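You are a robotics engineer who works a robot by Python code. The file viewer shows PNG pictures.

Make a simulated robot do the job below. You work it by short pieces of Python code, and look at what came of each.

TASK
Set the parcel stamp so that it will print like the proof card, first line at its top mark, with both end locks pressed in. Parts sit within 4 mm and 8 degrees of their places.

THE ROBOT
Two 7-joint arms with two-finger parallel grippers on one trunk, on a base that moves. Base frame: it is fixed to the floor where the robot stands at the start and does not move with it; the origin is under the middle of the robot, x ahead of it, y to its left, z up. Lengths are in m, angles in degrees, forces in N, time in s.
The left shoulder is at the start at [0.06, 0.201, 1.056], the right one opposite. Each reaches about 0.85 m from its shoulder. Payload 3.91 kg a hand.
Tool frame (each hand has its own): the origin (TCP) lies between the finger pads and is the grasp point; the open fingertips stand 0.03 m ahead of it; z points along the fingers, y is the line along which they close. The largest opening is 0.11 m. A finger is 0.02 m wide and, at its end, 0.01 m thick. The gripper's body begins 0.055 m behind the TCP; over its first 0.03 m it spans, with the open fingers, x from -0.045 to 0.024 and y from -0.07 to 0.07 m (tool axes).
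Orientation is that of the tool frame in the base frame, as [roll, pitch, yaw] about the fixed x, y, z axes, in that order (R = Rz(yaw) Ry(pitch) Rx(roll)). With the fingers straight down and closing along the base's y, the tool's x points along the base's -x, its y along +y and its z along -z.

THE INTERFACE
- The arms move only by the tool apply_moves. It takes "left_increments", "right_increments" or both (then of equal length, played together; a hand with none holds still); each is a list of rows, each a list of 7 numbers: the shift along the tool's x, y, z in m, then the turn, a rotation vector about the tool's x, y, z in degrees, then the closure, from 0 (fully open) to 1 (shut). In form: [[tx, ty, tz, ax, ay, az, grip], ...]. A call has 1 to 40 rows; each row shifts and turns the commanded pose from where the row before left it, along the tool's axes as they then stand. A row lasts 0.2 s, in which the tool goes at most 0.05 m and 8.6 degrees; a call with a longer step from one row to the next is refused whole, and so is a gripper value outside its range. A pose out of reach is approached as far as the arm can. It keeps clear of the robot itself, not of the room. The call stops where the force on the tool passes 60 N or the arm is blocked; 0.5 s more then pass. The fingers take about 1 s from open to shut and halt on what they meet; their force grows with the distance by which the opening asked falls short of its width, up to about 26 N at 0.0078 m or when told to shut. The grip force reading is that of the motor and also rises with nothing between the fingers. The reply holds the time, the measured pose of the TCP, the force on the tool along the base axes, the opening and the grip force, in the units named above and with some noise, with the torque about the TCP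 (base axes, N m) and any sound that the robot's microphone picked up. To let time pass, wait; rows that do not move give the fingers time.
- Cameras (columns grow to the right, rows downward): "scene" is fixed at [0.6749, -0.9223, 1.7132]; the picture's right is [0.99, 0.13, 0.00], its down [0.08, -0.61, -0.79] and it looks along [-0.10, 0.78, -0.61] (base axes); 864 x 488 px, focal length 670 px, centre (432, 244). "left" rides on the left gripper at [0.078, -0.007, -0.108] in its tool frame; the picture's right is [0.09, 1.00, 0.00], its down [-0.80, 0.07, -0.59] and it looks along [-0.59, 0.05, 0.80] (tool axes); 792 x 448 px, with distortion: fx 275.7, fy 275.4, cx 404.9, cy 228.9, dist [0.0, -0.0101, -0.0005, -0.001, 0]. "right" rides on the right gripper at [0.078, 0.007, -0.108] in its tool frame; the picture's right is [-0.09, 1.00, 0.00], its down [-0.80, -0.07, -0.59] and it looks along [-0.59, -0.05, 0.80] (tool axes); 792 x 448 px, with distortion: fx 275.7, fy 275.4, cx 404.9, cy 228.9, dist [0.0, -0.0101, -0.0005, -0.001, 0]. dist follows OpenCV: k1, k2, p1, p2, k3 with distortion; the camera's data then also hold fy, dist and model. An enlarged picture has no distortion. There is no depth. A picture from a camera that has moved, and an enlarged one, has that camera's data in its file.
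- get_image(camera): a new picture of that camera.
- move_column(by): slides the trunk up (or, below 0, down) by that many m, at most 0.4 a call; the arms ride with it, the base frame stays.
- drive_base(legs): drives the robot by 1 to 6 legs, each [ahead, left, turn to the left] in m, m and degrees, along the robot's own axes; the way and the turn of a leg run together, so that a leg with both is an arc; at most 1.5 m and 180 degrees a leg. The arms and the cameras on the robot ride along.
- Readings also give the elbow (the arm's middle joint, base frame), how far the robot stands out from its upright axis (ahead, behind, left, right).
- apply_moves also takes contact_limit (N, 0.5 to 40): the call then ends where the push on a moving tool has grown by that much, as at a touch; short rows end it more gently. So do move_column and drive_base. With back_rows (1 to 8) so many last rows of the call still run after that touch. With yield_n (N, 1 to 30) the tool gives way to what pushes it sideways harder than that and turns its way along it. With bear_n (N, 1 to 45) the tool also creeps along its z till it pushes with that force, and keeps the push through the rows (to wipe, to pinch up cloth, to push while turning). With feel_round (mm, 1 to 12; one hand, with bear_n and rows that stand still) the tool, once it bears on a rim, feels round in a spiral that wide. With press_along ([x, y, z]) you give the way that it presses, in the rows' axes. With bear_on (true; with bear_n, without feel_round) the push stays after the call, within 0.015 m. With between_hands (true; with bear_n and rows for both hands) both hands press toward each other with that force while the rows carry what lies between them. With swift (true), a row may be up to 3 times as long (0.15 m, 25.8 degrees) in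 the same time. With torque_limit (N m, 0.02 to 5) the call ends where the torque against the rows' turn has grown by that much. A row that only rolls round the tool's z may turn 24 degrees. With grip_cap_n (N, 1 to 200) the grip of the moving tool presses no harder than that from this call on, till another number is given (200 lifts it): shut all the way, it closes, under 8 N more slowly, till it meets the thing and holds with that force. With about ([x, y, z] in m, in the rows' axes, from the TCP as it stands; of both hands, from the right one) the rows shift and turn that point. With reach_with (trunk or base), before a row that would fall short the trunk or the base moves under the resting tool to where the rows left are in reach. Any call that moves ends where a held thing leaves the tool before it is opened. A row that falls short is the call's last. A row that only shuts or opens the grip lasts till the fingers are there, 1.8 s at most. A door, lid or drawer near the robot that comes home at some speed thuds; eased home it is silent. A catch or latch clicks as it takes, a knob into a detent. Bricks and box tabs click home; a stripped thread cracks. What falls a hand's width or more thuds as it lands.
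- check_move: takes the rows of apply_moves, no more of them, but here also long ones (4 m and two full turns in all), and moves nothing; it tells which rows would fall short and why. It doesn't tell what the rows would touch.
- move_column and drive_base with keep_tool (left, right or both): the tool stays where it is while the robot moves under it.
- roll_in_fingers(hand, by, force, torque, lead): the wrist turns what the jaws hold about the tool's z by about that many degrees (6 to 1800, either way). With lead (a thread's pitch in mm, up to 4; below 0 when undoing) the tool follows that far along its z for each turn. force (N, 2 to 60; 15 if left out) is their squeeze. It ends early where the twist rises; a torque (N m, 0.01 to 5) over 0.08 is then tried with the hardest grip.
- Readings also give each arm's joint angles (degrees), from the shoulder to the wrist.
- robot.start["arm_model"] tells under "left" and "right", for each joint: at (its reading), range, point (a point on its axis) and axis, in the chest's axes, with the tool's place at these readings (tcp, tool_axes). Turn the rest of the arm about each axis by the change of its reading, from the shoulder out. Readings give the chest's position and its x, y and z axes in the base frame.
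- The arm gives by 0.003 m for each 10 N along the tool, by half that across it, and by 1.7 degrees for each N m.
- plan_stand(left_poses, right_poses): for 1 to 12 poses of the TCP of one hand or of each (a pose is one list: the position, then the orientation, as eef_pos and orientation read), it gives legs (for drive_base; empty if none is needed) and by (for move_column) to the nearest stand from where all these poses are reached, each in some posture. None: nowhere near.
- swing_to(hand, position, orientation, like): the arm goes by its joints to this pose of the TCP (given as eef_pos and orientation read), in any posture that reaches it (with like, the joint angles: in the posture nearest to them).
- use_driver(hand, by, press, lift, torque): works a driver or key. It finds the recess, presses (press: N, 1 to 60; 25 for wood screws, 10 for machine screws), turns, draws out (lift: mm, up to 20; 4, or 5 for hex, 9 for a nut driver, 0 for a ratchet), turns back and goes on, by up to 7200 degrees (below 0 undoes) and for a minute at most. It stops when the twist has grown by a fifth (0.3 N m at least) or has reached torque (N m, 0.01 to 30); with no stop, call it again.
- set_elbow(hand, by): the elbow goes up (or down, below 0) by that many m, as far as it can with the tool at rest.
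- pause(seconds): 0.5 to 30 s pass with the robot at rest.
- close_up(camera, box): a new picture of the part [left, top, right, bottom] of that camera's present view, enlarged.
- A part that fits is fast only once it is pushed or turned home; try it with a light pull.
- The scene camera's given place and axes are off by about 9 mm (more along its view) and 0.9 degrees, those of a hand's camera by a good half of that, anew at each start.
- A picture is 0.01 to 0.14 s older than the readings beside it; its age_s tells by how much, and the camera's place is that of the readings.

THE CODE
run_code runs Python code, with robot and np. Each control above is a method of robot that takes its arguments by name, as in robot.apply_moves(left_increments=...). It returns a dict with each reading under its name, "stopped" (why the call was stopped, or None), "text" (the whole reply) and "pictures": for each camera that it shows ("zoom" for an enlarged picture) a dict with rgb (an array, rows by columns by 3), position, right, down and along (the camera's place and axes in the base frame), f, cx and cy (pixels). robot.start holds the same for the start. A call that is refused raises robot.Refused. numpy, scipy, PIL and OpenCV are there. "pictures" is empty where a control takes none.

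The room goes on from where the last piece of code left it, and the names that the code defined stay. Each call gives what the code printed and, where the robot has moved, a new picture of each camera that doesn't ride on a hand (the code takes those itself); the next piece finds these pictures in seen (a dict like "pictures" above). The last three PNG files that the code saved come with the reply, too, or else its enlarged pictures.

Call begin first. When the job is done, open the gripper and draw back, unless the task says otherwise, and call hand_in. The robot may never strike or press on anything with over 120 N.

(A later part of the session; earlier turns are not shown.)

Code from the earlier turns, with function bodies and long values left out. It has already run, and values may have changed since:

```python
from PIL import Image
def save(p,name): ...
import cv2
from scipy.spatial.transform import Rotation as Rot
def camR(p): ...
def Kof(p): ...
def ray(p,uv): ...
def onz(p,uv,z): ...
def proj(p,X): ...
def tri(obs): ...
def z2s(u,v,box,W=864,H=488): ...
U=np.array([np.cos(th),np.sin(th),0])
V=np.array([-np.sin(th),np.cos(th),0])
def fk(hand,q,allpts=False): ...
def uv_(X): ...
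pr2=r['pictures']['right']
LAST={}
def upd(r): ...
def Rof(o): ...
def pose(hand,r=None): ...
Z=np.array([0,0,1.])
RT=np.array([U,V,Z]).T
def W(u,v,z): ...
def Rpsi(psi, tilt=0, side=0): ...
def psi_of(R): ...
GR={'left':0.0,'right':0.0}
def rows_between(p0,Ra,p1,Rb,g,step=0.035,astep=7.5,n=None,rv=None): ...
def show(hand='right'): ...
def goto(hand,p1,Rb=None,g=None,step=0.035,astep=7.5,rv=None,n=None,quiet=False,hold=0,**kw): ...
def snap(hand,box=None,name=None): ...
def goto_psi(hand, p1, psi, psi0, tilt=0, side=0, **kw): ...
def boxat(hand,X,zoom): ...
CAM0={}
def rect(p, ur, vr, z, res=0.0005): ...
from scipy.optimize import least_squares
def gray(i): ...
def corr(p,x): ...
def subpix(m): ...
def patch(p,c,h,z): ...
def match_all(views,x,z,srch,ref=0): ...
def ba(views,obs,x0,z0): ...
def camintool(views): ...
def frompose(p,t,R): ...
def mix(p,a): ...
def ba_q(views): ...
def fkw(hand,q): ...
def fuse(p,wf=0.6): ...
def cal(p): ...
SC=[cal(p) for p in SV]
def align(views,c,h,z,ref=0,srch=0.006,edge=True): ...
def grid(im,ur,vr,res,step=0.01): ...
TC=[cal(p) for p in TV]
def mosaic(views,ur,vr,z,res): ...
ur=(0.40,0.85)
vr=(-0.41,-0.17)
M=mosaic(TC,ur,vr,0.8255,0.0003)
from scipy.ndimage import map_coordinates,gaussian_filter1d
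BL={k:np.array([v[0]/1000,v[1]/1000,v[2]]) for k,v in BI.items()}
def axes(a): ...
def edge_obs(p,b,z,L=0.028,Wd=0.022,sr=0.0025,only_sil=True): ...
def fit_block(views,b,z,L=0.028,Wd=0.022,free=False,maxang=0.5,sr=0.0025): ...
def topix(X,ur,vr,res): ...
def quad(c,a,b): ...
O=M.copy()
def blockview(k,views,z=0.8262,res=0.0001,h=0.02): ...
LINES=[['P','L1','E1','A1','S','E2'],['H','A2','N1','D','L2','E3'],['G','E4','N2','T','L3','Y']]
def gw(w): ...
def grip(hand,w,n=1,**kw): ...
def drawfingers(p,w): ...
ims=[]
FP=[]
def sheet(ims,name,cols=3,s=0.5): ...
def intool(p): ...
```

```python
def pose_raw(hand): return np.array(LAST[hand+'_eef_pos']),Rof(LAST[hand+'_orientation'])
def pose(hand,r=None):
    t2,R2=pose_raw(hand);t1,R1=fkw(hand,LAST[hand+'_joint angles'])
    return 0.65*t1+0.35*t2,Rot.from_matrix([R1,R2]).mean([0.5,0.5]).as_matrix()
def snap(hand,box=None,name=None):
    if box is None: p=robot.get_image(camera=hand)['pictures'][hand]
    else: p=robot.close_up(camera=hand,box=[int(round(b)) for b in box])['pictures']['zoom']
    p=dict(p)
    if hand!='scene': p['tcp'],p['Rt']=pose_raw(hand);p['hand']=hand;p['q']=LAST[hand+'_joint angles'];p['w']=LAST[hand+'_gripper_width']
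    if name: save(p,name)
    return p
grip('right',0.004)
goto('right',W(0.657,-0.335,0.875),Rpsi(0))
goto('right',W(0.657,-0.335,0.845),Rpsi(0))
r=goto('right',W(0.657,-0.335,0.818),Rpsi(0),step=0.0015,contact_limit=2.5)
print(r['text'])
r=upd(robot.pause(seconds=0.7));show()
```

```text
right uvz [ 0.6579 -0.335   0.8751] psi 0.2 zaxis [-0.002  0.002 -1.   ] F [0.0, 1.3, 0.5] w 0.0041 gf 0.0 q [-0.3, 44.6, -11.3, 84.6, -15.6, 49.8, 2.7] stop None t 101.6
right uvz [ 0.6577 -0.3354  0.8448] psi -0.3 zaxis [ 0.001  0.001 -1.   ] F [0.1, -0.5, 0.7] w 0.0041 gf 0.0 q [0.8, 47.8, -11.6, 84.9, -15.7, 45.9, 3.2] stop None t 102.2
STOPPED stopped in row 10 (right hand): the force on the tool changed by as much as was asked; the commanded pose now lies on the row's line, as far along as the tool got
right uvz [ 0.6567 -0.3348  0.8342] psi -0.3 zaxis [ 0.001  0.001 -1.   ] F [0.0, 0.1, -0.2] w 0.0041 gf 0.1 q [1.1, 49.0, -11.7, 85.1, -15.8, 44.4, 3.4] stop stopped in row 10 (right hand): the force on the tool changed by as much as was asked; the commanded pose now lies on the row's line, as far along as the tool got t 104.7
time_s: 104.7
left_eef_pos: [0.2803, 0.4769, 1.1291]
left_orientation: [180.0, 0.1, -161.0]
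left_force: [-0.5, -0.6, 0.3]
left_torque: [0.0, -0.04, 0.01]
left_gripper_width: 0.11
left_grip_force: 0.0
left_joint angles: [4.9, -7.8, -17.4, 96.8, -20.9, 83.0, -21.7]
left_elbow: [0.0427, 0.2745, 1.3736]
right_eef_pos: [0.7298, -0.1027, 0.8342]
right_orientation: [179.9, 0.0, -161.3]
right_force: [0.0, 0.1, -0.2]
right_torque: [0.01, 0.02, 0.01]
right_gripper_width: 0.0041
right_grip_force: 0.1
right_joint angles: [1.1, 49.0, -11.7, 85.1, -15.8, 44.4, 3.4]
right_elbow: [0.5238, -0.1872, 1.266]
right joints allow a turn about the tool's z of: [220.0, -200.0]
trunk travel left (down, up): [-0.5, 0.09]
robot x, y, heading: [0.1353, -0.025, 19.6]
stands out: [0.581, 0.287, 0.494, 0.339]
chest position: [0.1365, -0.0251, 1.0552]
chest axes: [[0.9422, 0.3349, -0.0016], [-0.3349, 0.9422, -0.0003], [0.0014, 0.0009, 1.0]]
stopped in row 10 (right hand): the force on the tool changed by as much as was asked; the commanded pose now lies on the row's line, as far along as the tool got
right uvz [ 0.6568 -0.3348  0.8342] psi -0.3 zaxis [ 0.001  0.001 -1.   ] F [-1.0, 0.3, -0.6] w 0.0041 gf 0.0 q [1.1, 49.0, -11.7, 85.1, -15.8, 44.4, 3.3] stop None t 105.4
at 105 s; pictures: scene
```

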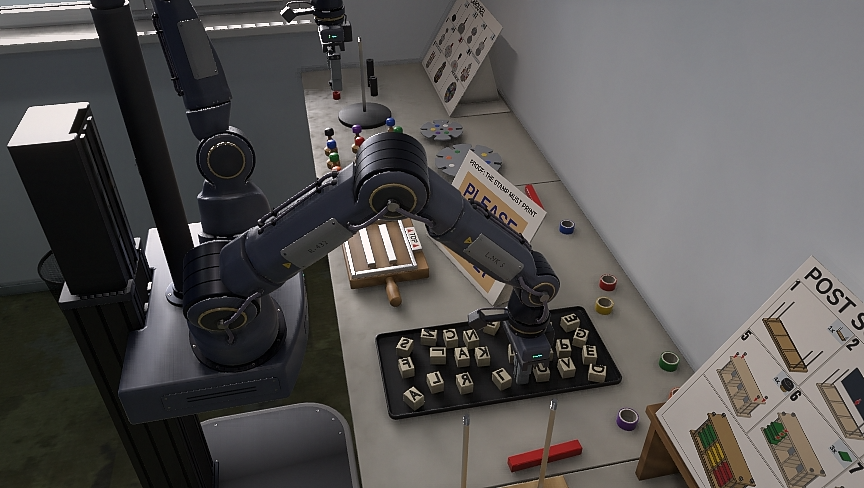

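```python
def step(hand,d,hold=3,**kw):
    t,R=pose(hand);dd=R.T@np.array(d)
    return upd(robot.apply_moves(**{hand+'_increments':[[*map(float,dd),0,0,0,GR[hand]]]+[[0,0,0,0,0,0,GR[hand]]]*hold},**kw))
for i in range(6):
    r=step('right',[0,0,-0.001]);show()
    if r['right_force'][2]>6: break
p=snap('right',[250,60,550,280],'a.png')
goto('right',W(0.657,-0.335,0.88))
```

```text
right uvz [ 0.6566 -0.335   0.8339] psi 0.2 zaxis [ 0.001  0.    -1.   ] F [-0.1, 0.5, 1.2] w 0.0038 gf 0.0 q [1.2, 49.0, -11.6, 85.1, -15.9, 44.4, 2.9] stop None t 106.3
right uvz [ 0.6566 -0.335   0.8339] psi 0.2 zaxis [ 0.001  0.    -1.   ] F [-0.2, 1.2, 3.5] w 0.0038 gf 0.1 q [1.2, 49.0, -11.6, 85.1, -15.9, 44.4, 2.9] stop None t 107.2
right uvz [ 0.6567 -0.3354  0.8334] psi 0.2 zaxis [ 0.001  0.    -1.   ] F [-1.3, 0.9, 7.4] w 0.0038 gf 0.1 q [1.3, 49.1, -11.6, 85.0, -15.9, 44.4, 2.9] stop None t 108.1
right uvz [ 0.6578 -0.334   0.8787] psi 0.2 zaxis [ 0.001  0.001 -1.   ] F [-0.3, -0.3, 0.2] w 0.0038 gf 0.0 q [-0.6, 44.1, -11.4, 84.8, -15.6, 49.9, 2.8] stop None t 109.0
at 109 s; pictures: scene, a.png
```

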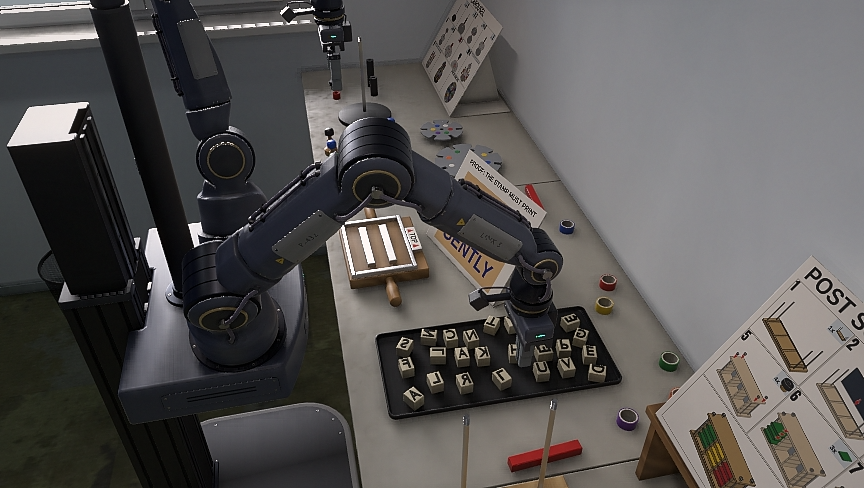

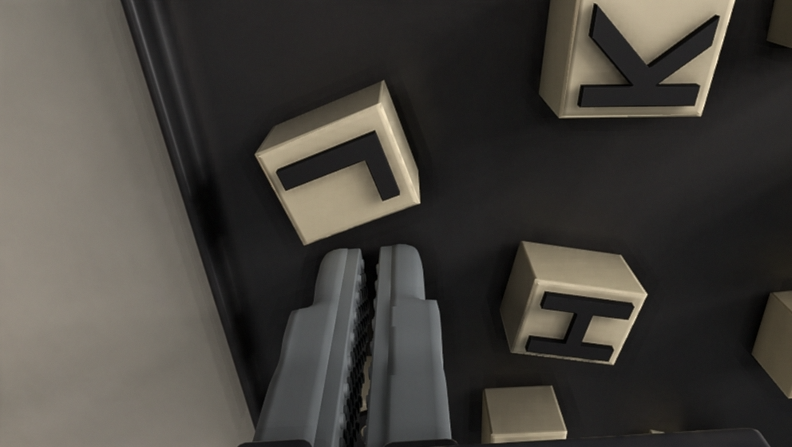

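```python
q=cal(p)
Xb=onz(q,(385,82),0.8039);print('bottom corner',uv_(Xb))
for z in (0.824,0.825,0.826,0.827): print(z,uv_(onz(q,(381,111),z)),uv_(onz(q,(256,154),z)),uv_(onz(q,(305,244),z)),uv_(onz(q,(420,204),z)))
def touch(hand,u,v,z0,z1,R=None,lim=3.5):
    goto(hand,W(u,v,z0),R,quiet=True)
    r=goto(hand,W(u,v,z1),R,step=0.0015,contact_limit=lim,quiet=True)
    r=step(hand,[0,0,-0.001]);show(hand)
    t,_=pose(hand);goto(hand,W(u,v,z0),R,quiet=True);return t[2]-0.03
goto('right',W(0.50,-0.25,0.93),Rpsi(0))
goto('right',W(0.4614,0.05,0.91),Rpsi(0))
print('floor',touch('right',0.4614,0.05,0.875,0.85,Rpsi(0)))
goto('right',W(0.4614,0.05,0.88))
print('rail',touch('right',0.4385,0.05,0.88,0.86,Rpsi(0)))
goto('right',W(0.45,0.05,0.93))
```

```text
bottom corner [ 0.6068 -0.3266  0.8039]
0.824 [ 0.608  -0.3271  0.824 ] [ 0.614  -0.3539  0.824 ] [ 0.6352 -0.3479  0.824 ] [ 0.6281 -0.3209  0.824 ]
0.825 [ 0.6078 -0.3271  0.825 ] [ 0.6137 -0.3536  0.825 ] [ 0.6347 -0.3477  0.825 ] [ 0.6277 -0.3209  0.825 ]
0.826 [ 0.6076 -0.327   0.826 ] [ 0.6134 -0.3534  0.826 ] [ 0.6342 -0.3474  0.826 ] [ 0.6273 -0.3209  0.826 ]
0.827 [ 0.6073 -0.3269  0.827 ] [ 0.6131 -0.3531  0.827 ] [ 0.6338 -0.3472  0.827 ] [ 0.6269 -0.3209  0.827 ]
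right uvz [ 0.4985 -0.2491  0.9269] psi -0.3 zaxis [ 0.006 -0.002 -1.   ] F [0.1, 0.6, -0.8] w 0.0038 gf 0.1 q [-20.3, 22.7, -15.0, 120.1, -21.8, 41.9, 23.9] stop None t 110.6
right uvz [0.4614 0.0482 0.9119] psi 0.2 zaxis [-0.006 -0.005 -1.   ] F [-0.1, 1.0, 0.8] w 0.0038 gf 0.0 q [-51.6, 50.6, -4.7, 97.7, -12.9, 48.0, 58.5] stop None t 112.8
STOPPED stopped in row 14 (right hand): the force on the tool changed by as much as was asked; the commanded pose now lies on the row's line, as far along as the tool got
right uvz [0.4602 0.0504 0.8575] psi -0.3 zaxis [ 0.     0.001 -1.   ] F [1.1, 0.3, 1.7] w 0.004 gf 0.1 q [-51.1, 57.3, -5.8, 98.9, -13.5, 39.6, 59.8] stop None t 117.8
floor 0.8274572424104328
right uvz [0.4613 0.0511 0.88  ] psi 0.1 zaxis [ 0.001  0.001 -1.   ] F [0.4, -0.2, 0.5] w 0.004 gf 0.0 q [-51.4, 54.5, -5.4, 98.5, -13.3, 42.8, 59.1] stop None t 118.9
STOPPED stopped in row 10 (right hand): the force on the tool changed by as much as was asked; the commanded pose now lies on the row's line, as far along as the tool got
right uvz [0.4376 0.0508 0.8674] psi 0.1 zaxis [ 0.     0.001 -1.   ] F [0.9, -0.5, 2.2] w 0.0042 gf 0.0 q [-53.8, 54.9, -5.6, 102.2, -13.0, 39.2, 61.6] stop None t 123.0
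rail 0.8373869458845447
right uvz [0.4504 0.0495 0.9309] psi -0.4 zaxis [ 0.  0. -1.] F [0.4, 0.4, 0.1] w 0.004 gf 0.1 q [-53.7, 47.8, -5.1, 98.8, -11.9, 49.6, 59.7] stop None t 124.5
at 124 s; pictures: scene
```

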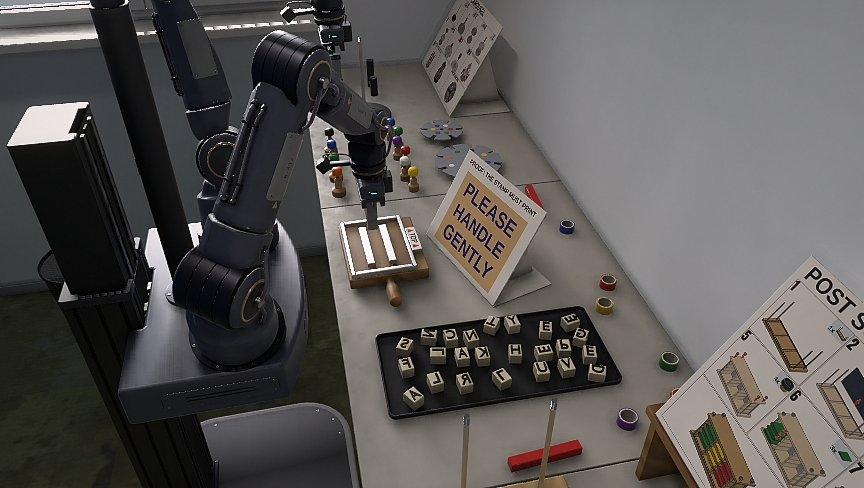

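```python
ZF=0.8275;ZR=0.8374;ZT=0.8039;HB=0.022
ST=np.array([0.4614,0.0737,0.35])
GEO=np.array([0.0145,0.0315,0.060,0.0674,0.0863])
def stamp_edges():
    E=[]  # (axis, sign of place, geo index, sign of normal toward wood, sample places)
    bs=np.arange(-0.06,0.0601,0.008)
    for s in(1,-1):
        E+=[(0,s,0,-s,bs),(0,s,1,s,bs),(0,s,2,-s,np.arange(-0.08,0.0801,0.008))]
        E+=[(1,s,3,s,np.array([-0.027,-0.023,-0.019,0.019,0.023,0.027])),(1,s,4,-s,np.arange(-0.05,0.0501,0.01))]
    return E
def stamp_obs(p,st,geo,sr=0.002):
    if 'c' not in p:
        I=p['rgb'].astype(np.float32);p['c']=I[...,0]-1.08*I[...,2];p['s']=I[...,0]+I[...,2]+1
    ax=axes(st[2]);c=W(st[0],st[1],ZR-0.0014);out=[];H,Wd=p['c'].shape
    ds=np.arange(-sr,sr,0.0001)
    for (a,s,gi,ns,pl) in stamp_edges():
        n=ax[a]*ns;t=ax[1-a]
        for x in pl:
            e=c+ax[a]*s*geo[gi]+t*x;vw=p['position']-e;sl=(vw@n)/vw[2]
            if sl>0.015 or sl<-0.95: continue
            pts=(e+ds[:,None,None]*n+np.array([-0.001,0,0.001])[None,:,None]*t).reshape(-1,3)
            uv=proj(p,pts)
            if uv.min()<2 or uv[:,0].max()>Wd-3 or uv[:,1].max()>H-3: continue
            C=map_coordinates(p['c'],[uv[:,1],uv[:,0]],order=1).reshape(-1,3).mean(1);S=map_coordinates(p['s'],[uv[:,1],uv[:,0]],order=1).reshape(-1,3).mean(1)
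            if (C/S)[-8:].min()<0.2 or abs(C/S)[:6].max()>0.05 or C[-8:].mean()<14: continue
            j=np.where(C/S>0.2)[0][0];hi=C[min(j+2,len(C)-3):j+6].mean();lo=C[max(0,j-9):max(1,j-5)].mean();thr=(hi+lo)/2
            jj=np.where(C[:j+3]<thr)[0]
            if not len(jj) or jj[-1]>=len(C)-1: continue
            j=jj[-1];d=ds[j]+0.0001*np.clip((thr-C[j])/(C[j+1]-C[j]+1e-6),0,1)
            out.append((a,s,gi,e+n*d))
    return out
def fit_stamp(views,st,geo=None,free=False,sr=0.002):
    geo=GEO if geo is None else geo;st0=st.copy()
    for it in range(2):
        ob=sum([stamp_obs(p,st,geo,sr) for p in views],[])
        if len(ob)<4: return st0,geo,9,np.zeros(2,int),ob
        A=np.array([o[0] for o in ob]);S=np.array([o[1] for o in ob]);G=np.array([o[2] for o in ob]);X=np.array([o[3] for o in ob])
        def f(y):
            g=y[3:] if free else geo;ax=np.array(axes(y[2]))
            return np.r_[1000*(np.einsum('ij,ij->i',X-W(y[0],y[1],0),ax[A])-S*g[G]),(y[:3]-st0)*[50,50,0.3]]
        s=least_squares(f,np.r_[st,geo if free else []],loss='soft_l1',f_scale=0.15,x_scale=np.r_[1e-3,1e-3,1,[1e-3]*5 if free else []])
        st=s.x[:3]
        if free: geo=s.x[3:]
    return st,geo,np.sqrt(np.median(s.fun[:-3]**2)),np.bincount(A,minlength=2),ob
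st,geo,e,n,ob=fit_stamp(SC,ST,free=True);print(st*[1000,1000,1],geo*1000,e,n)
for p in SC:
    s_,g_,e,n,ob=fit_stamp([p],st,geo);print(s_*[1000,1000,1],round(e,2),n,np.bincount([o[2] for o in ob],minlength=5))
```

```text
[461.1558  73.7668   0.306 ] [14.2849 31.7721 60.3568 67.6802 85.4232] 0.11499447111217725 [216  59]
[461.1405  73.709    0.3404] 0.07 [46 12] [14 32  0 12  0]
[461.1812  73.9212   0.3148] 0.06 [46 12] [14 32  0 12  0]
[462.348   74.4363   0.4075] 0.02 [ 4 11] [ 4  0  0  0 11]
[461.1148  73.3092   0.2544] 0.05 [53 12] [16 16 21 12  0]
[461.5191  73.825    0.4385] 0.07 [47 12] [16 31  0 12  0]
[460.4923  73.855    0.4429] 0.1 [43  8] [14 29  0  0  8]
at 124 s; pictures: none, as the robot has not moved
```

```python
ST=np.array([0.4612,0.0738,0.33]);GEO=np.array([0.0143,0.03177,0.06036,0.0677,0.0855])
grip('right',0.11)
goto('right',W(0.47,-0.10,1.0),Rpsi(0,-10));upd(robot.pause(seconds=0.5));K1=snap('right')
goto('right',W(0.56,-0.25,1.0),Rpsi(50,-12));upd(robot.pause(seconds=0.5));K2=snap('right')
goto('right',W(0.66,-0.27,1.02),Rpsi(90,-12));upd(robot.pause(seconds=0.5));K3=snap('right')
K4=snap('scene',[420,130,620,330])
sheet([K1['rgb'],K2['rgb'],K3['rgb'],K4['rgb']],'a.png',cols=2,s=1)
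```

```text
right uvz [ 0.4705 -0.1014  0.9978] psi 0.4 zaxis [ 0.177  0.003 -0.984] F [0.1, 0.9, -0.9] w 0.1101 gf 0.2 q [-50.3, 21.5, -13.7, 118.2, -23.6, 47.2, 52.9] stop None t 128.3
right uvz [ 0.5584 -0.2486  1.0027] psi 49.9 zaxis [ 0.137  0.162 -0.977] F [0.4, -0.3, -0.5] w 0.1101 gf 0.1 q [-12.1, 16.4, -7.6, 108.9, -12.2, 48.3, -38.1] stop None t 130.6
right uvz [ 0.6617 -0.271   1.0183] psi 90.3 zaxis [-0.004  0.205 -0.979] F [-1.5, -0.3, -0.6] w 0.1101 gf 0.1 q [-0.1, 33.8, 1.7, 76.9, -9.7, 69.9, -84.8] stop None t 132.7
at 133 s; pictures: scene, a.png
```

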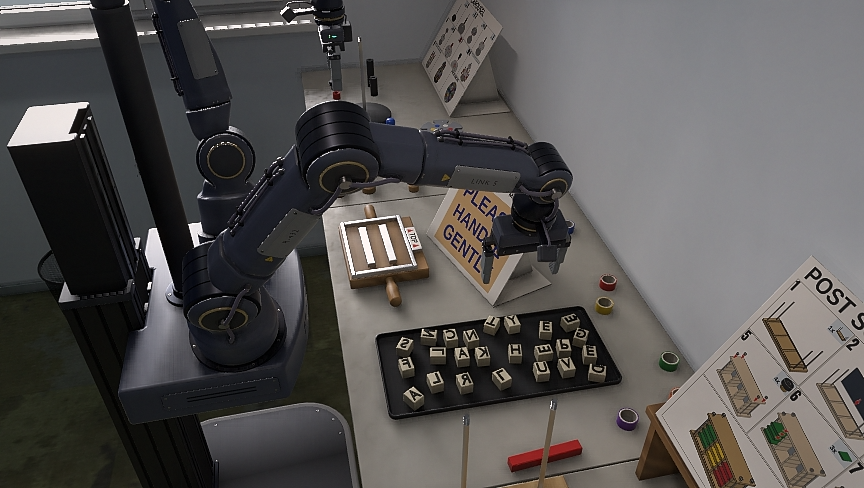

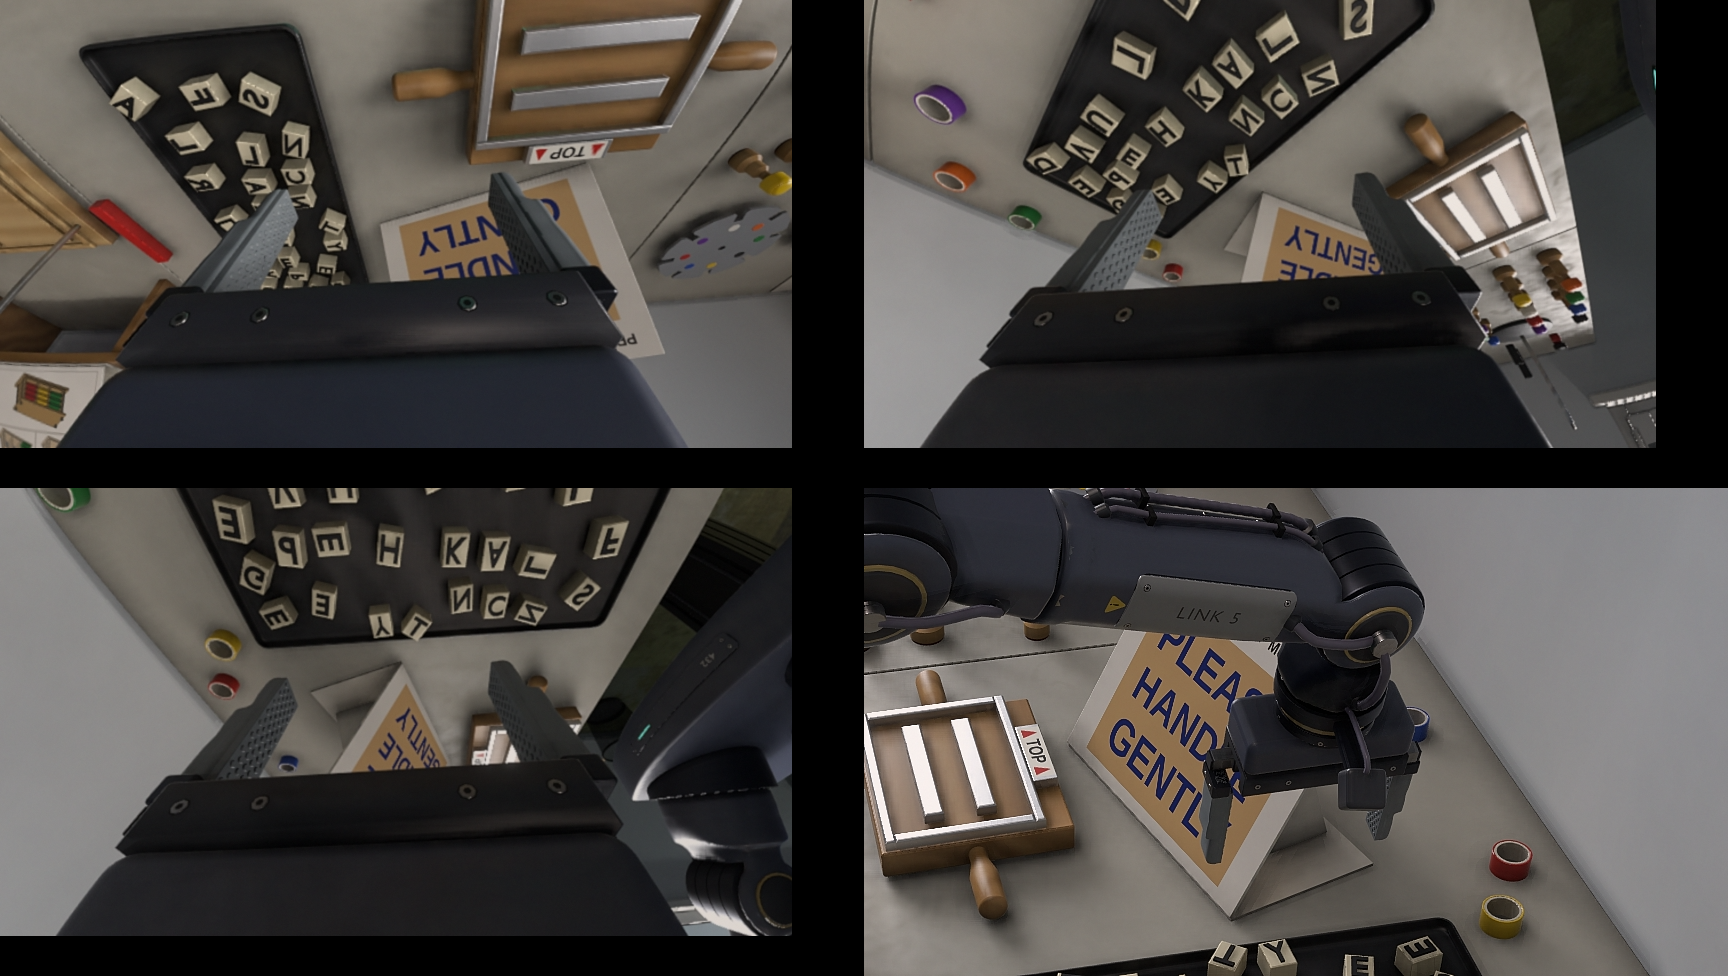

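```python
k1,k2,k3=cal(K1),cal(K2),cal(K3)
Xa,e=tri([(k1,(381,225)),(k2,(1262-864,193)),(k3,(401,662-488))]);print('bottom right',uv_(Xa),e)
def pl_n(p,a,b): r_=ray(p,[a,b]);n=np.cross(r_[0],r_[1]);return n/np.linalg.norm(n)
N=np.array([pl_n(k1,(381,225),(390,281)),pl_n(k2,(398,193),(376,280)),pl_n(k3,(401,174),(329,283))])
d=np.linalg.svd(N)[2][-1];d*=np.sign(d[2]);print('edge dir',uv_(d))
Xl=onz(k1,(587,165),0.801);print('bottom left',uv_(Xl))
Xt,e=tri([(k1,(664,353)),(cal({**pr2,'tcp':np.array([0.5108,-0.0186,1.085]),'Rt':Rof([180,-0.2,-160.4]),'hand':'right','q':[-23.5,9.7,5.0,107.1,-19.1,74.1,35.6]}),(706,311))]);print('top left',uv_(Xt),e,uv_((Xt-Xl)/np.linalg.norm(Xt-Xl)),np.linalg.norm(Xt-Xl))
CARD=np.array([Xa+(Xl-Xa)*s+d*t for s in np.linspace(0,1,40) for t in np.linspace(0,0.225,60)])
BOXES=[((-0.045,0.024),(-0.072,0.072),(-0.085,-0.055)),((-0.045,0.035),(-0.072,0.072),(-0.125,-0.085)),((-0.05,0.05),(-0.05,0.05),(-0.25,-0.125)),((0.03,0.105),(-0.02,0.04),(-0.15,-0.085)),((-0.012,0.012),(-0.035,0.035),(-0.055,0.03))]
def clear(t,R,pts=CARD):
    X=(pts-t)@R;m=9
    for bx in BOXES:
        b=np.array(bx);dd=np.maximum(np.maximum(b[:,0]-X,X-b[:,1]),0);m=min(m,np.linalg.norm(dd,axis=1).min())
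    return m
def wrap(a): return (a+180)%360-180
for l in LINES:
    for k in l:
        b=BL[k];s=''
        for nm,ps_ in(('A',wrap(b[2]-90)),('B',wrap(b[2]+90))):
            s+=' %s psi %6.1f clear %3.0f'%(nm,ps_,1000*min(clear(W(b[0],b[1],z),Rpsi(ps_)) for z in(0.846,0.87,0.9)))
        print('%3s'%k,s)
for ps_ in(90,-90):print([round(1000*min(clear(W(0.507,v,z),Rpsi(ps_)) for z in(0.87,0.9,0.93))) for v in(0.018,0.07,0.13)])
```

```text
bottom right [ 0.6649 -0.1405  0.8042] [array([0.2, 0.2]), array([-0.2, -0.2]), array([ 0.2, -0. ])]
edge dir [0.4671 0.1141 0.8768]
bottom left [0.5906 0.1302 0.801 ]
top left [0.6983 0.1627 0.9945] [array([0.3, 0.1]), array([-0.3, -0.1])] [0.4812 0.1452 0.8645] 0.22384444731404654
  P  A psi  168.0 clear  84 B psi  -12.0 clear  89
 L1  A psi   77.2 clear 138 B psi -102.8 clear 134
 E1  A psi  160.1 clear  28 B psi  -19.9 clear  34
 A1  A psi   -3.5 clear 113 B psi  176.5 clear 127
  S  A psi  145.1 clear 171 B psi  -34.9 clear 160
 E2  A psi  -78.9 clear  11 B psi  101.1 clear  66
  H  A psi  -13.9 clear  89 B psi  166.1 clear  89
 A2  A psi   29.6 clear 254 B psi -150.4 clear 220
 N1  A psi -111.0 clear 119 B psi   69.0 clear 117
  D  A psi   63.6 clear 163 B psi -116.4 clear 151
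 L2  A psi    5.8 clear 187 B psi -174.2 clear 193
 E3  A psi  -91.7 clear  65 B psi   88.3 clear 120
  G  A psi  -36.8 clear  53 B psi  143.2 clear  79
 E4  A psi  162.0 clear 117 B psi  -18.0 clear 122
 N2  A psi    4.0 clear  77 B psi -176.0 clear  83
  T  A psi  141.6 clear  30 B psi  -38.4 clear  30
 L3  A psi -164.2 clear 151 B psi   15.8 clear 138
  Y  A psi    2.4 clear   7 B psi -177.6 clear  14
[83, 71, 61]
[83, 71, 61]
at 133 s; pictures: none, as the robot has not moved
```

```python
H_='right';ZG=ZT+0.012+0.03;ZB=ZT+HB
def polypts(c,a,b,n=12):
    q=quad(c,a,b);return np.array([q[i]+(q[(i+1)%4]-q[i])*s for i in range(4) for s in np.linspace(0,1,n)])
def finger_clear(k,c,ang,w):
    up,lf=axes(ang);m=[]
    pts=np.vstack([polypts(W(b[0],b[1],0),axes(b[2])[0]*.014,axes(b[2])[1]*.011) for kk,b in BL.items() if kk!=k])-c
    for s in(1,-1):
        y=np.abs(pts@up-s*(w/2+0.005))-0.005;x=np.abs(pts@lf)-0.010
        m.append(np.where((x>0)|(y>0),np.hypot(np.maximum(x,0),np.maximum(y,0)),np.maximum(x,y)).min())
    return min(m)
def plan_grasp(k):
    b=BL[k];up,lf=axes(b[2]);best=None
    for w in (0.036,0.034,0.032):
        for dy in np.arange(-0.002,0.0021,0.0005):
            for dx in np.arange(-0.003,0.0031,0.001):
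                own=(w-0.028)/2-abs(dy);fc=finger_clear(k,W(b[0],b[1],0)+up*dy+lf*dx,b[2],w)
                sc=min(own,fc,0.003)-0.2*abs(dx)-0.1*abs(dy)+0.01*w
                if best is None or sc>best[0]: best=(sc,w,dy,dx,own,fc)
    return best[1:]
PSI={'now':90.}
def travel(p1,psi,**kw):
    # straight line, turning the way that keeps the wrist in its range
    p0,Ra=pose(H_);cur=PSI['now']+wrap(psi_of(Ra)-PSI['now'])
    if abs(psi-cur)>150:
        goto(H_,(p0+p1)/2,Rpsi((psi+cur)/2),quiet=True,astep=8.3)
    r=goto(H_,p1,Rpsi(psi),astep=8.3,**kw);PSI['now']=psi
    if r['stopped']: raise RuntimeError(r['stopped'])
    return r
def settle(p1,R,tol=0.0005,n=3):
    for i in range(n):
        t,Rc=pose(H_)
        if np.linalg.norm(t-p1)<tol and np.degrees(Rot.from_matrix(Rc@R.T).magnitude())<0.4: break
        goto(H_,p1,R,quiet=True,hold=1)
def look(X,zoom=5,name=None):
    c=dict(CAM0[H_]);t,R=pose(H_)
    return cal(snap(H_,boxat(H_,np.array(X)-R[:,1]*0.008,zoom),name))
def overlay(q,polys,col=(0,255,0)):
    I=q['rgb'].copy()
    for P_ in polys: cv2.polylines(I,[np.int32(proj(q,P_)*8)],True,col,1,cv2.LINE_AA,3)
    return I
def hover(k,opt):
    b=BL[k];psi=wrap(b[2]+(90 if opt=='B' else -90));w,dy,dx,own,fc=plan_grasp(k)
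    print(k,'psi %.1f w %.3f dy %.4f dx %.4f own %.4f other %.4f'%(psi,w,dy,dx,own,fc))
    GR[H_]=gw(w)
    travel(W(b[0],b[1],0.91),psi,quiet=True)
    goto(H_,W(b[0],b[1],0.878),Rpsi(psi),quiet=True,hold=2)
    q=look(W(b[0],b[1],ZB),4)
    x,e,n=fit_block([q],b,ZB-0.0005,L=0.0283,Wd=0.0223,maxang=0.8,sr=0.002)
    print(' refit',(x-b)*[1000,1000,1],round(e,2),n)
    up,lf=axes(b[2])
    return q,x,n,(w,dy,dx,psi),overlay(q,[quad(W(b[0],b[1],ZB),up*.014,lf*.011)])
goto(H_,W(0.70,-0.29,0.95),Rpsi(80))
q,x,n,pl_,I=hover('P','B');show()
Image.fromarray(I).save('a.png')
```

```text
right uvz [ 0.6985 -0.2901  0.9504] psi 80.1 zaxis [-0.004  0.003 -1.   ] F [0.5, 0.6, 0.1] w 0.1101 gf 0.0 q [-4.1, 44.6, -5.5, 71.6, -17.7, 65.2, -71.7] stop None t 134.2
P psi -12.0 w 0.036 dy 0.0000 dx 0.0000 own 0.0040 other 0.0031
 refit [ 0.4096 -0.2946 -0.3126] 0.0 [1 0 3 0]
right uvz [ 0.7518 -0.2926  0.8774] psi -12.1 zaxis [ 0.001 -0.004 -1.   ] F [-0.4, 0.3, 0.6] w 0.0354 gf 0.0 q [-9.1, 61.1, -24.3, 57.2, 1.0, 62.8, 9.3] stop None t 137.8
at 138 s; pictures: scene, a.png
```

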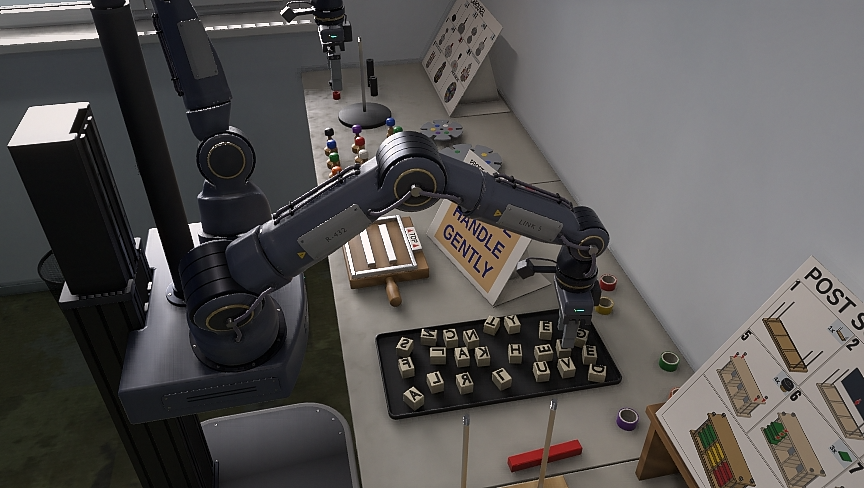

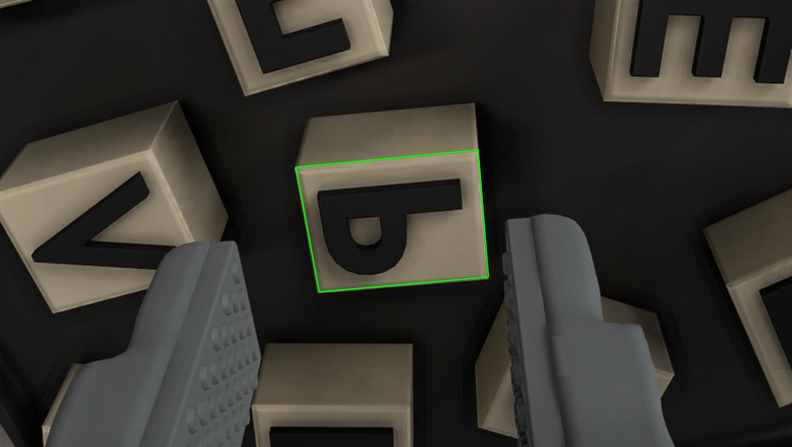

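```python
HOLD={}
def grasp(k,pl_,wb=0.028):
    w,dy,dx,psi=pl_;b=BL[k];up,lf=axes(b[2]);c=W(b[0],b[1],0)+up*dy+lf*dx;R=Rpsi(psi)
    goto(H_,c+Z*0.862,R,quiet=True,hold=1);settle(c+Z*0.862,R,0.0006,2)
    r=goto(H_,c+Z*ZG,R,step=0.004,contact_limit=5,quiet=True)
    if r['stopped']: show();raise RuntimeError('touch on the way down')
    settle(c+Z*ZG,R,0.0007,1)
    if abs(dy)>0.0004:
        goto(H_,c-up*dy+Z*ZG,R,quiet=True)
    grip(H_,wb-0.007,3);show();t,_=pose(H_)
    HOLD.update(k=k,dz=t[2]-ZT)
    goto(H_,t+Z*0.05,R,step=0.0125,quiet=True,hold=2)
    wd=LAST[H_+'_gripper_width']
    if not(wb-0.0045<wd<wb+0.001): raise RuntimeError('width %f'%wd)
def held(name=None):
    t,R=pose(H_);p=snap(H_,boxat(H_,t+R@np.array([0,-0.008,0.026]),5));o=intool(p)
    g=gray(p['rgb']);zb=HOLD['dz'];zt_=zb-HB;out=[]
    for sx,z in((-1,zt_+0.0005),(1,zb-0.0005)):
        xs=[]
        for y in np.arange(-0.009,0.0091,0.003):
            ds=np.arange(0.006,0.017,0.00005);uv=proj(o,[[sx*d,y,z] for d in ds]);I=map_coordinates(g,[uv[:,1],uv[:,0]],order=1)
            G=-gaussian_filter1d(I,2,order=1)
            j=np.where(G>0.5*G[len(G)//4:].max())[0][-1];j=max(0,j-8)+np.argmax(G[max(0,j-8):j+1]);xs.append(sx*(ds[j]-0.011))
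        out.append((np.median(xs),np.std(xs)))
    x=out[0][0] if out[0][1]<0.0003 else out[1][0]
    print(' held x (far top, near bottom) mm',np.round(np.array(out)*1000,2).tolist(),'dz',round(zb,4))
    HOLD['x']=x
    I=overlay(o,[quad(np.array([x,0,z]),np.array([.011,0,0]),np.array([0,.014,0])) for z in(zb,zt_)])
    return I
grasp('P',pl_);I=held();Image.fromarray(I).save('a.png');show()
```

```text
right uvz [ 0.7547 -0.2922  0.8468] psi -12.1 zaxis [ 0.003  0.001 -1.   ] F [-0.4, -0.2, 0.9] w 0.027 gf 21.3 q [-7.6, 64.1, -23.5, 56.7, 1.3, 59.9, 9.0] stop None t 143.3
 held x (far top, near bottom) mm [[1.1, 0.08], [1.2, 0.08]] dz 0.0429
right uvz [ 0.7538 -0.2924  0.8965] psi -12.1 zaxis [ 0.002  0.001 -1.   ] F [-0.1, 0.1, 0.9] w 0.027 gf 20.9 q [-9.4, 59.6, -23.9, 56.3, 0.6, 65.1, 9.4] stop None t 144.8
at 145 s; pictures: scene, a.png
```

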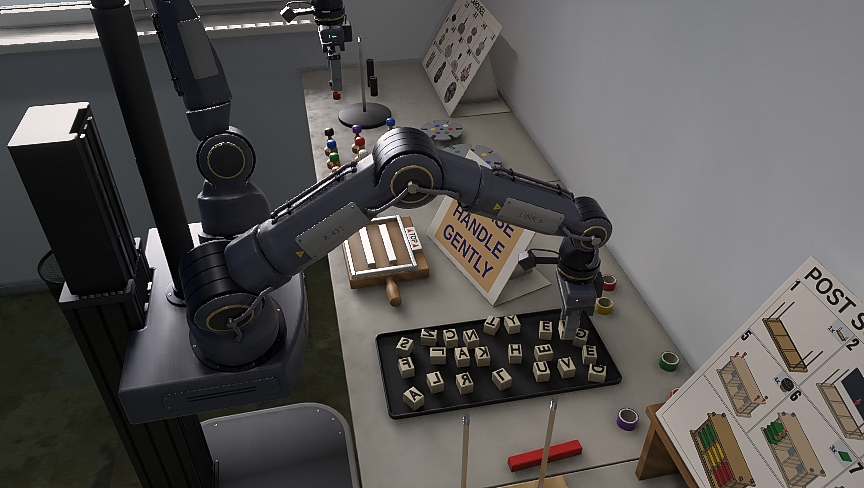

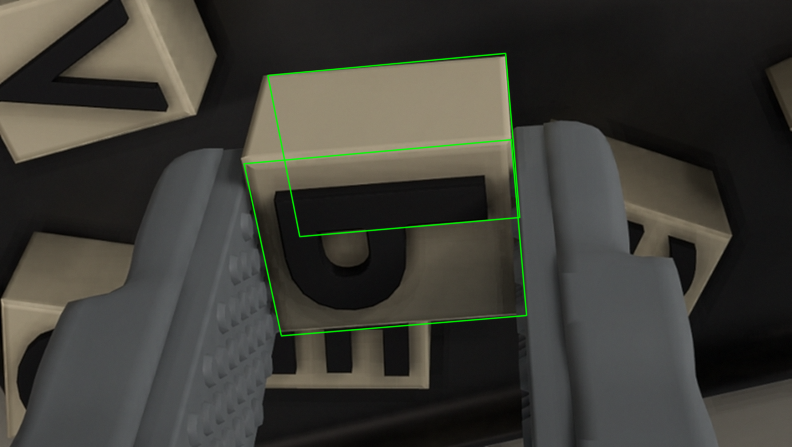

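```python
PITCH=0.02235
def slot(st,row,i,db=0):
    a,b=axes(st[2]);return W(st[0],st[1],ZF)+a*(0.04606*(1-row))+b*((i-2.5)*PITCH+db)
def rel(d,rv=None,n=1,hold=2,**kw):
    t,R=pose(H_);a=np.degrees(R.T@rv) if rv is not None else np.zeros(3)
    row=[*map(float,R.T@np.array(d)/n),*map(float,a/n),GR[H_]]
    return upd(robot.apply_moves(**{H_+'_increments':[row]*n+[[0,0,0,0,0,0,GR[H_]]]*hold},**kw))
def measure(row,i,psi,db=0,pr=True):
    t,R=pose(H_);X=W(ST[0]+0.03*(1-row),ST[1]+(i-2.5)*PITCH*0.5,ZR)+R[:,0]*0.012
    q=look(X,2.0)
    st,_,e,n,ob=fit_stamp([q],ST)
    cb=q['tcp']+q['Rt']@np.array([HOLD['x'],0,HOLD['dz']])
    d=slot(st,row,i,db)-cb;rv=Rot.from_matrix(Rpsi(psi+st[2])@q['Rt'].T).as_rotvec()
    if pr: print('  stamp',((st-ST)*[1000,1000,1]).round(2),round(e,2),n,'to go',(RT.T@d*1000).round(2),'turn',np.degrees(RT.T@rv).round(2),'F',(RT.T@LAST[H_+'_force']).round(1))
    I=q['rgb'].copy()
    for o in ob: cv2.circle(I,tuple(np.int32(proj(q,o[3])[0])),2,(255,0,0),-1)
    return d,rv,I,n,q
def carry(row,i,opt,db):
    psi=90 if opt=='B' else -90
    t,R=pose(H_);tu=uv_(t);cur=PSI['now']+wrap(psi_of(R)-PSI['now'])
    mid=W(min(tu[0],0.52),min(tu[1],-0.25),0.925)
    if tu[0]>0.56 and tu[1]>-0.26: travel(W(tu[0]-0.02,-0.28,0.915),cur,quiet=True)
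    travel(mid,cur+(psi-cur)*0.6,quiet=True)
    travel(W(0.47,-0.09,0.925),psi,quiet=True)
    R=Rpsi(psi+ST[2]);tg=slot(ST,row,i,db)-R@np.array([HOLD['x'],0,HOLD['dz']])
    goto(H_,tg+Z*0.04,R,quiet=True)
    goto(H_,tg+Z*0.028,R,quiet=True,hold=2)
    return psi
BL.pop('P')
psi=carry(0,0,'B',0);show()
d,rv,I,n,q=measure(0,0,psi);ims=[I]
rel(d+Z*0.014,rv,n=3)
d,rv,I,n,q=measure(0,0,psi);ims.append(I)
rel(d+Z*0.013,rv)
d,rv,I,n,q=measure(0,0,psi);ims.append(I)
sheet(ims,'a.png',cols=2,s=1)
```

```text
right uvz [0.5077 0.0191 0.8984] psi 90.3 zaxis [ 0.003  0.002 -1.   ] F [-0.1, 0.2, -1.0] w 0.027 gf 20.5 q [-40.0, 51.5, 1.1, 95.8, -21.7, 48.0, -32.3] stop None t 150.7
  stamp [0.82 0.76 0.16] 0.1 [13 11] to go [  0.57   0.97 -28.07] turn [-0.11  0.17  0.13] F [-0.   0.2 -1. ]
  stamp [0.84 0.64 0.06] 0.06 [10 11] to go [ -0.7    0.74 -13.39] turn [-0.06  0.11  0.05] F [-0.   0.9  0.4]
  stamp [-0.08  0.71  0.71] 0.09 [10  2] to go [  0.43   0.3  -13.59] turn [-0.1  -0.43  0.63] F [ 0.4 -0.   1. ]
at 153 s; pictures: scene, a.png
```

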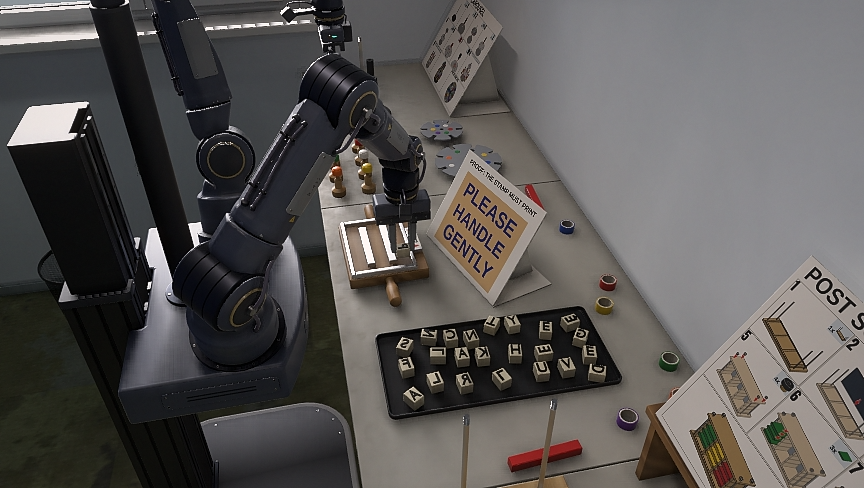

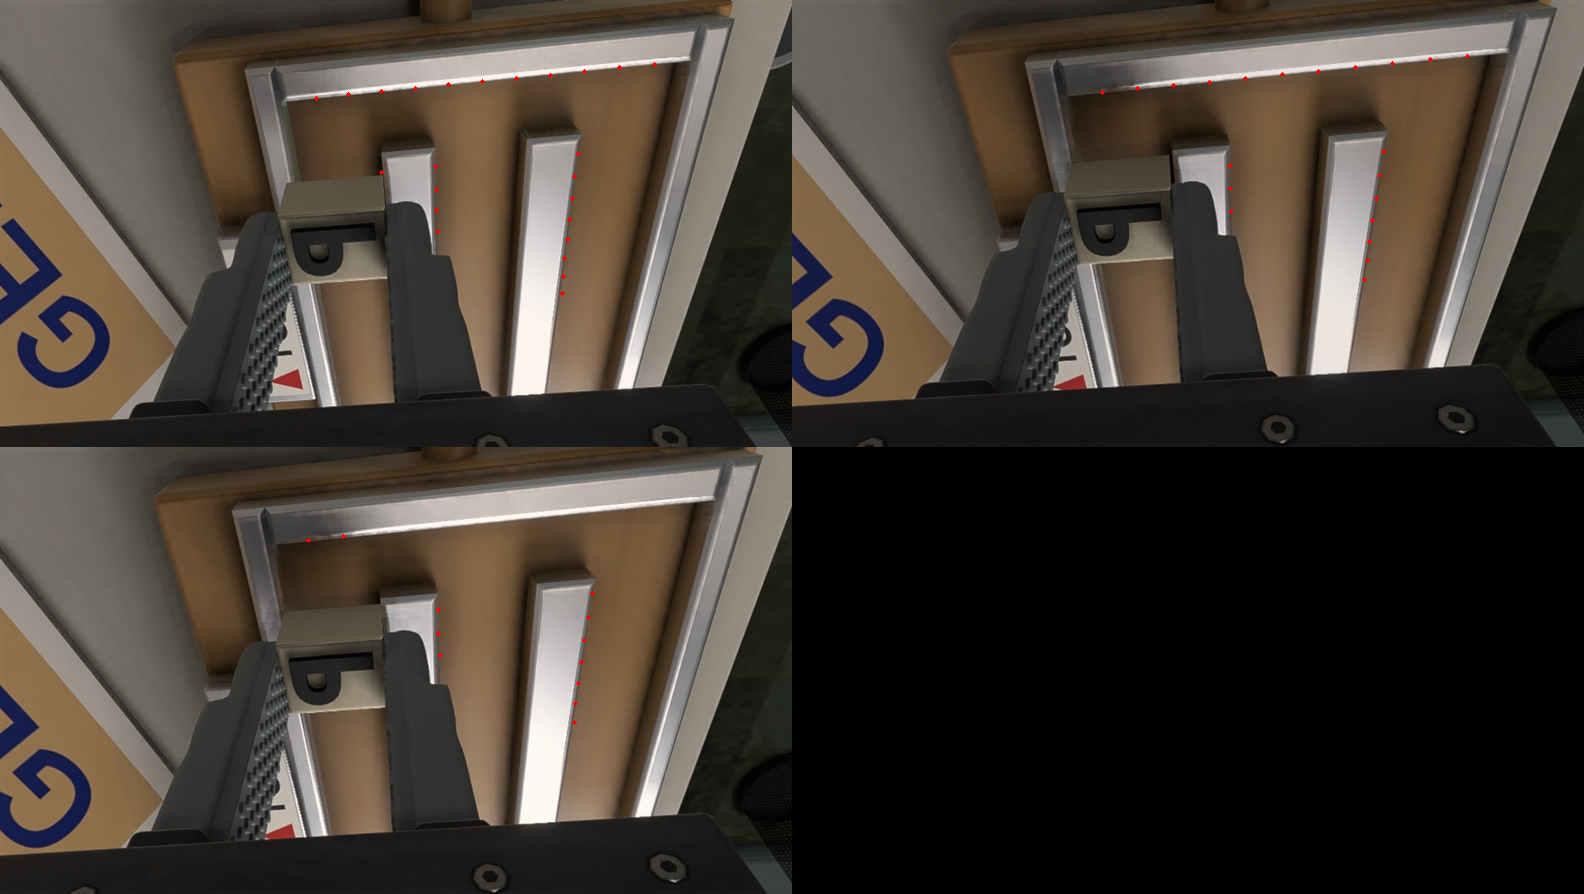

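```python
r=rel(d+Z*0.0085,rv*0.5,n=3,contact_limit=5);print(r['stopped'])
d,rv,I,n,q=measure(0,0,psi);ims=[I]
r=rel(d*[1,1,1]+Z*0.002,None,n=3,contact_limit=5);print(r['stopped'])
d,rv,I,n,q=measure(0,0,psi);ims.append(I)
r=rel(d-Z*0.0003,None,n=2,hold=3,contact_limit=5);print(r['stopped'])
d,rv,I,n,q=measure(0,0,psi);ims.append(I);show()
t,R=pose(H_);ims.append(look(t+R@np.array([0,0,0.03]),5)['rgb'])
sheet(ims,'a.png',cols=2,s=1)
```

```text
None
  stamp [0.77 0.92 0.16] 0.06 [ 9 11] to go [ 0.52 -0.22 -9.35] turn [-0.02  0.04  0.05] F [-0.3 -0.1 -0.1]
None
  stamp [ 0.55  0.16 -0.01] 0.04 [ 8 11] to go [ 0.12  0.72 -1.51] turn [ 0.    0.01 -0.05] F [0.2 0.2 0.4]
None
  stamp [0. 0. 0.] 9 [0 0] to go [-1.3  -1.43  0.17] turn [-0.06 -0.12 -0.04] F [-1.9  0.2  0.3]
right uvz [0.5087 0.0204 0.8705] psi 90.4 zaxis [-0.002  0.001 -1.   ] F [-1.9, -0.4, 0.3] w 0.027 gf 19.4 q [-39.4, 55.1, 0.5, 95.7, -22.5, 44.6, -31.8] stop None t 156.7
at 157 s; pictures: scene, a.png
```

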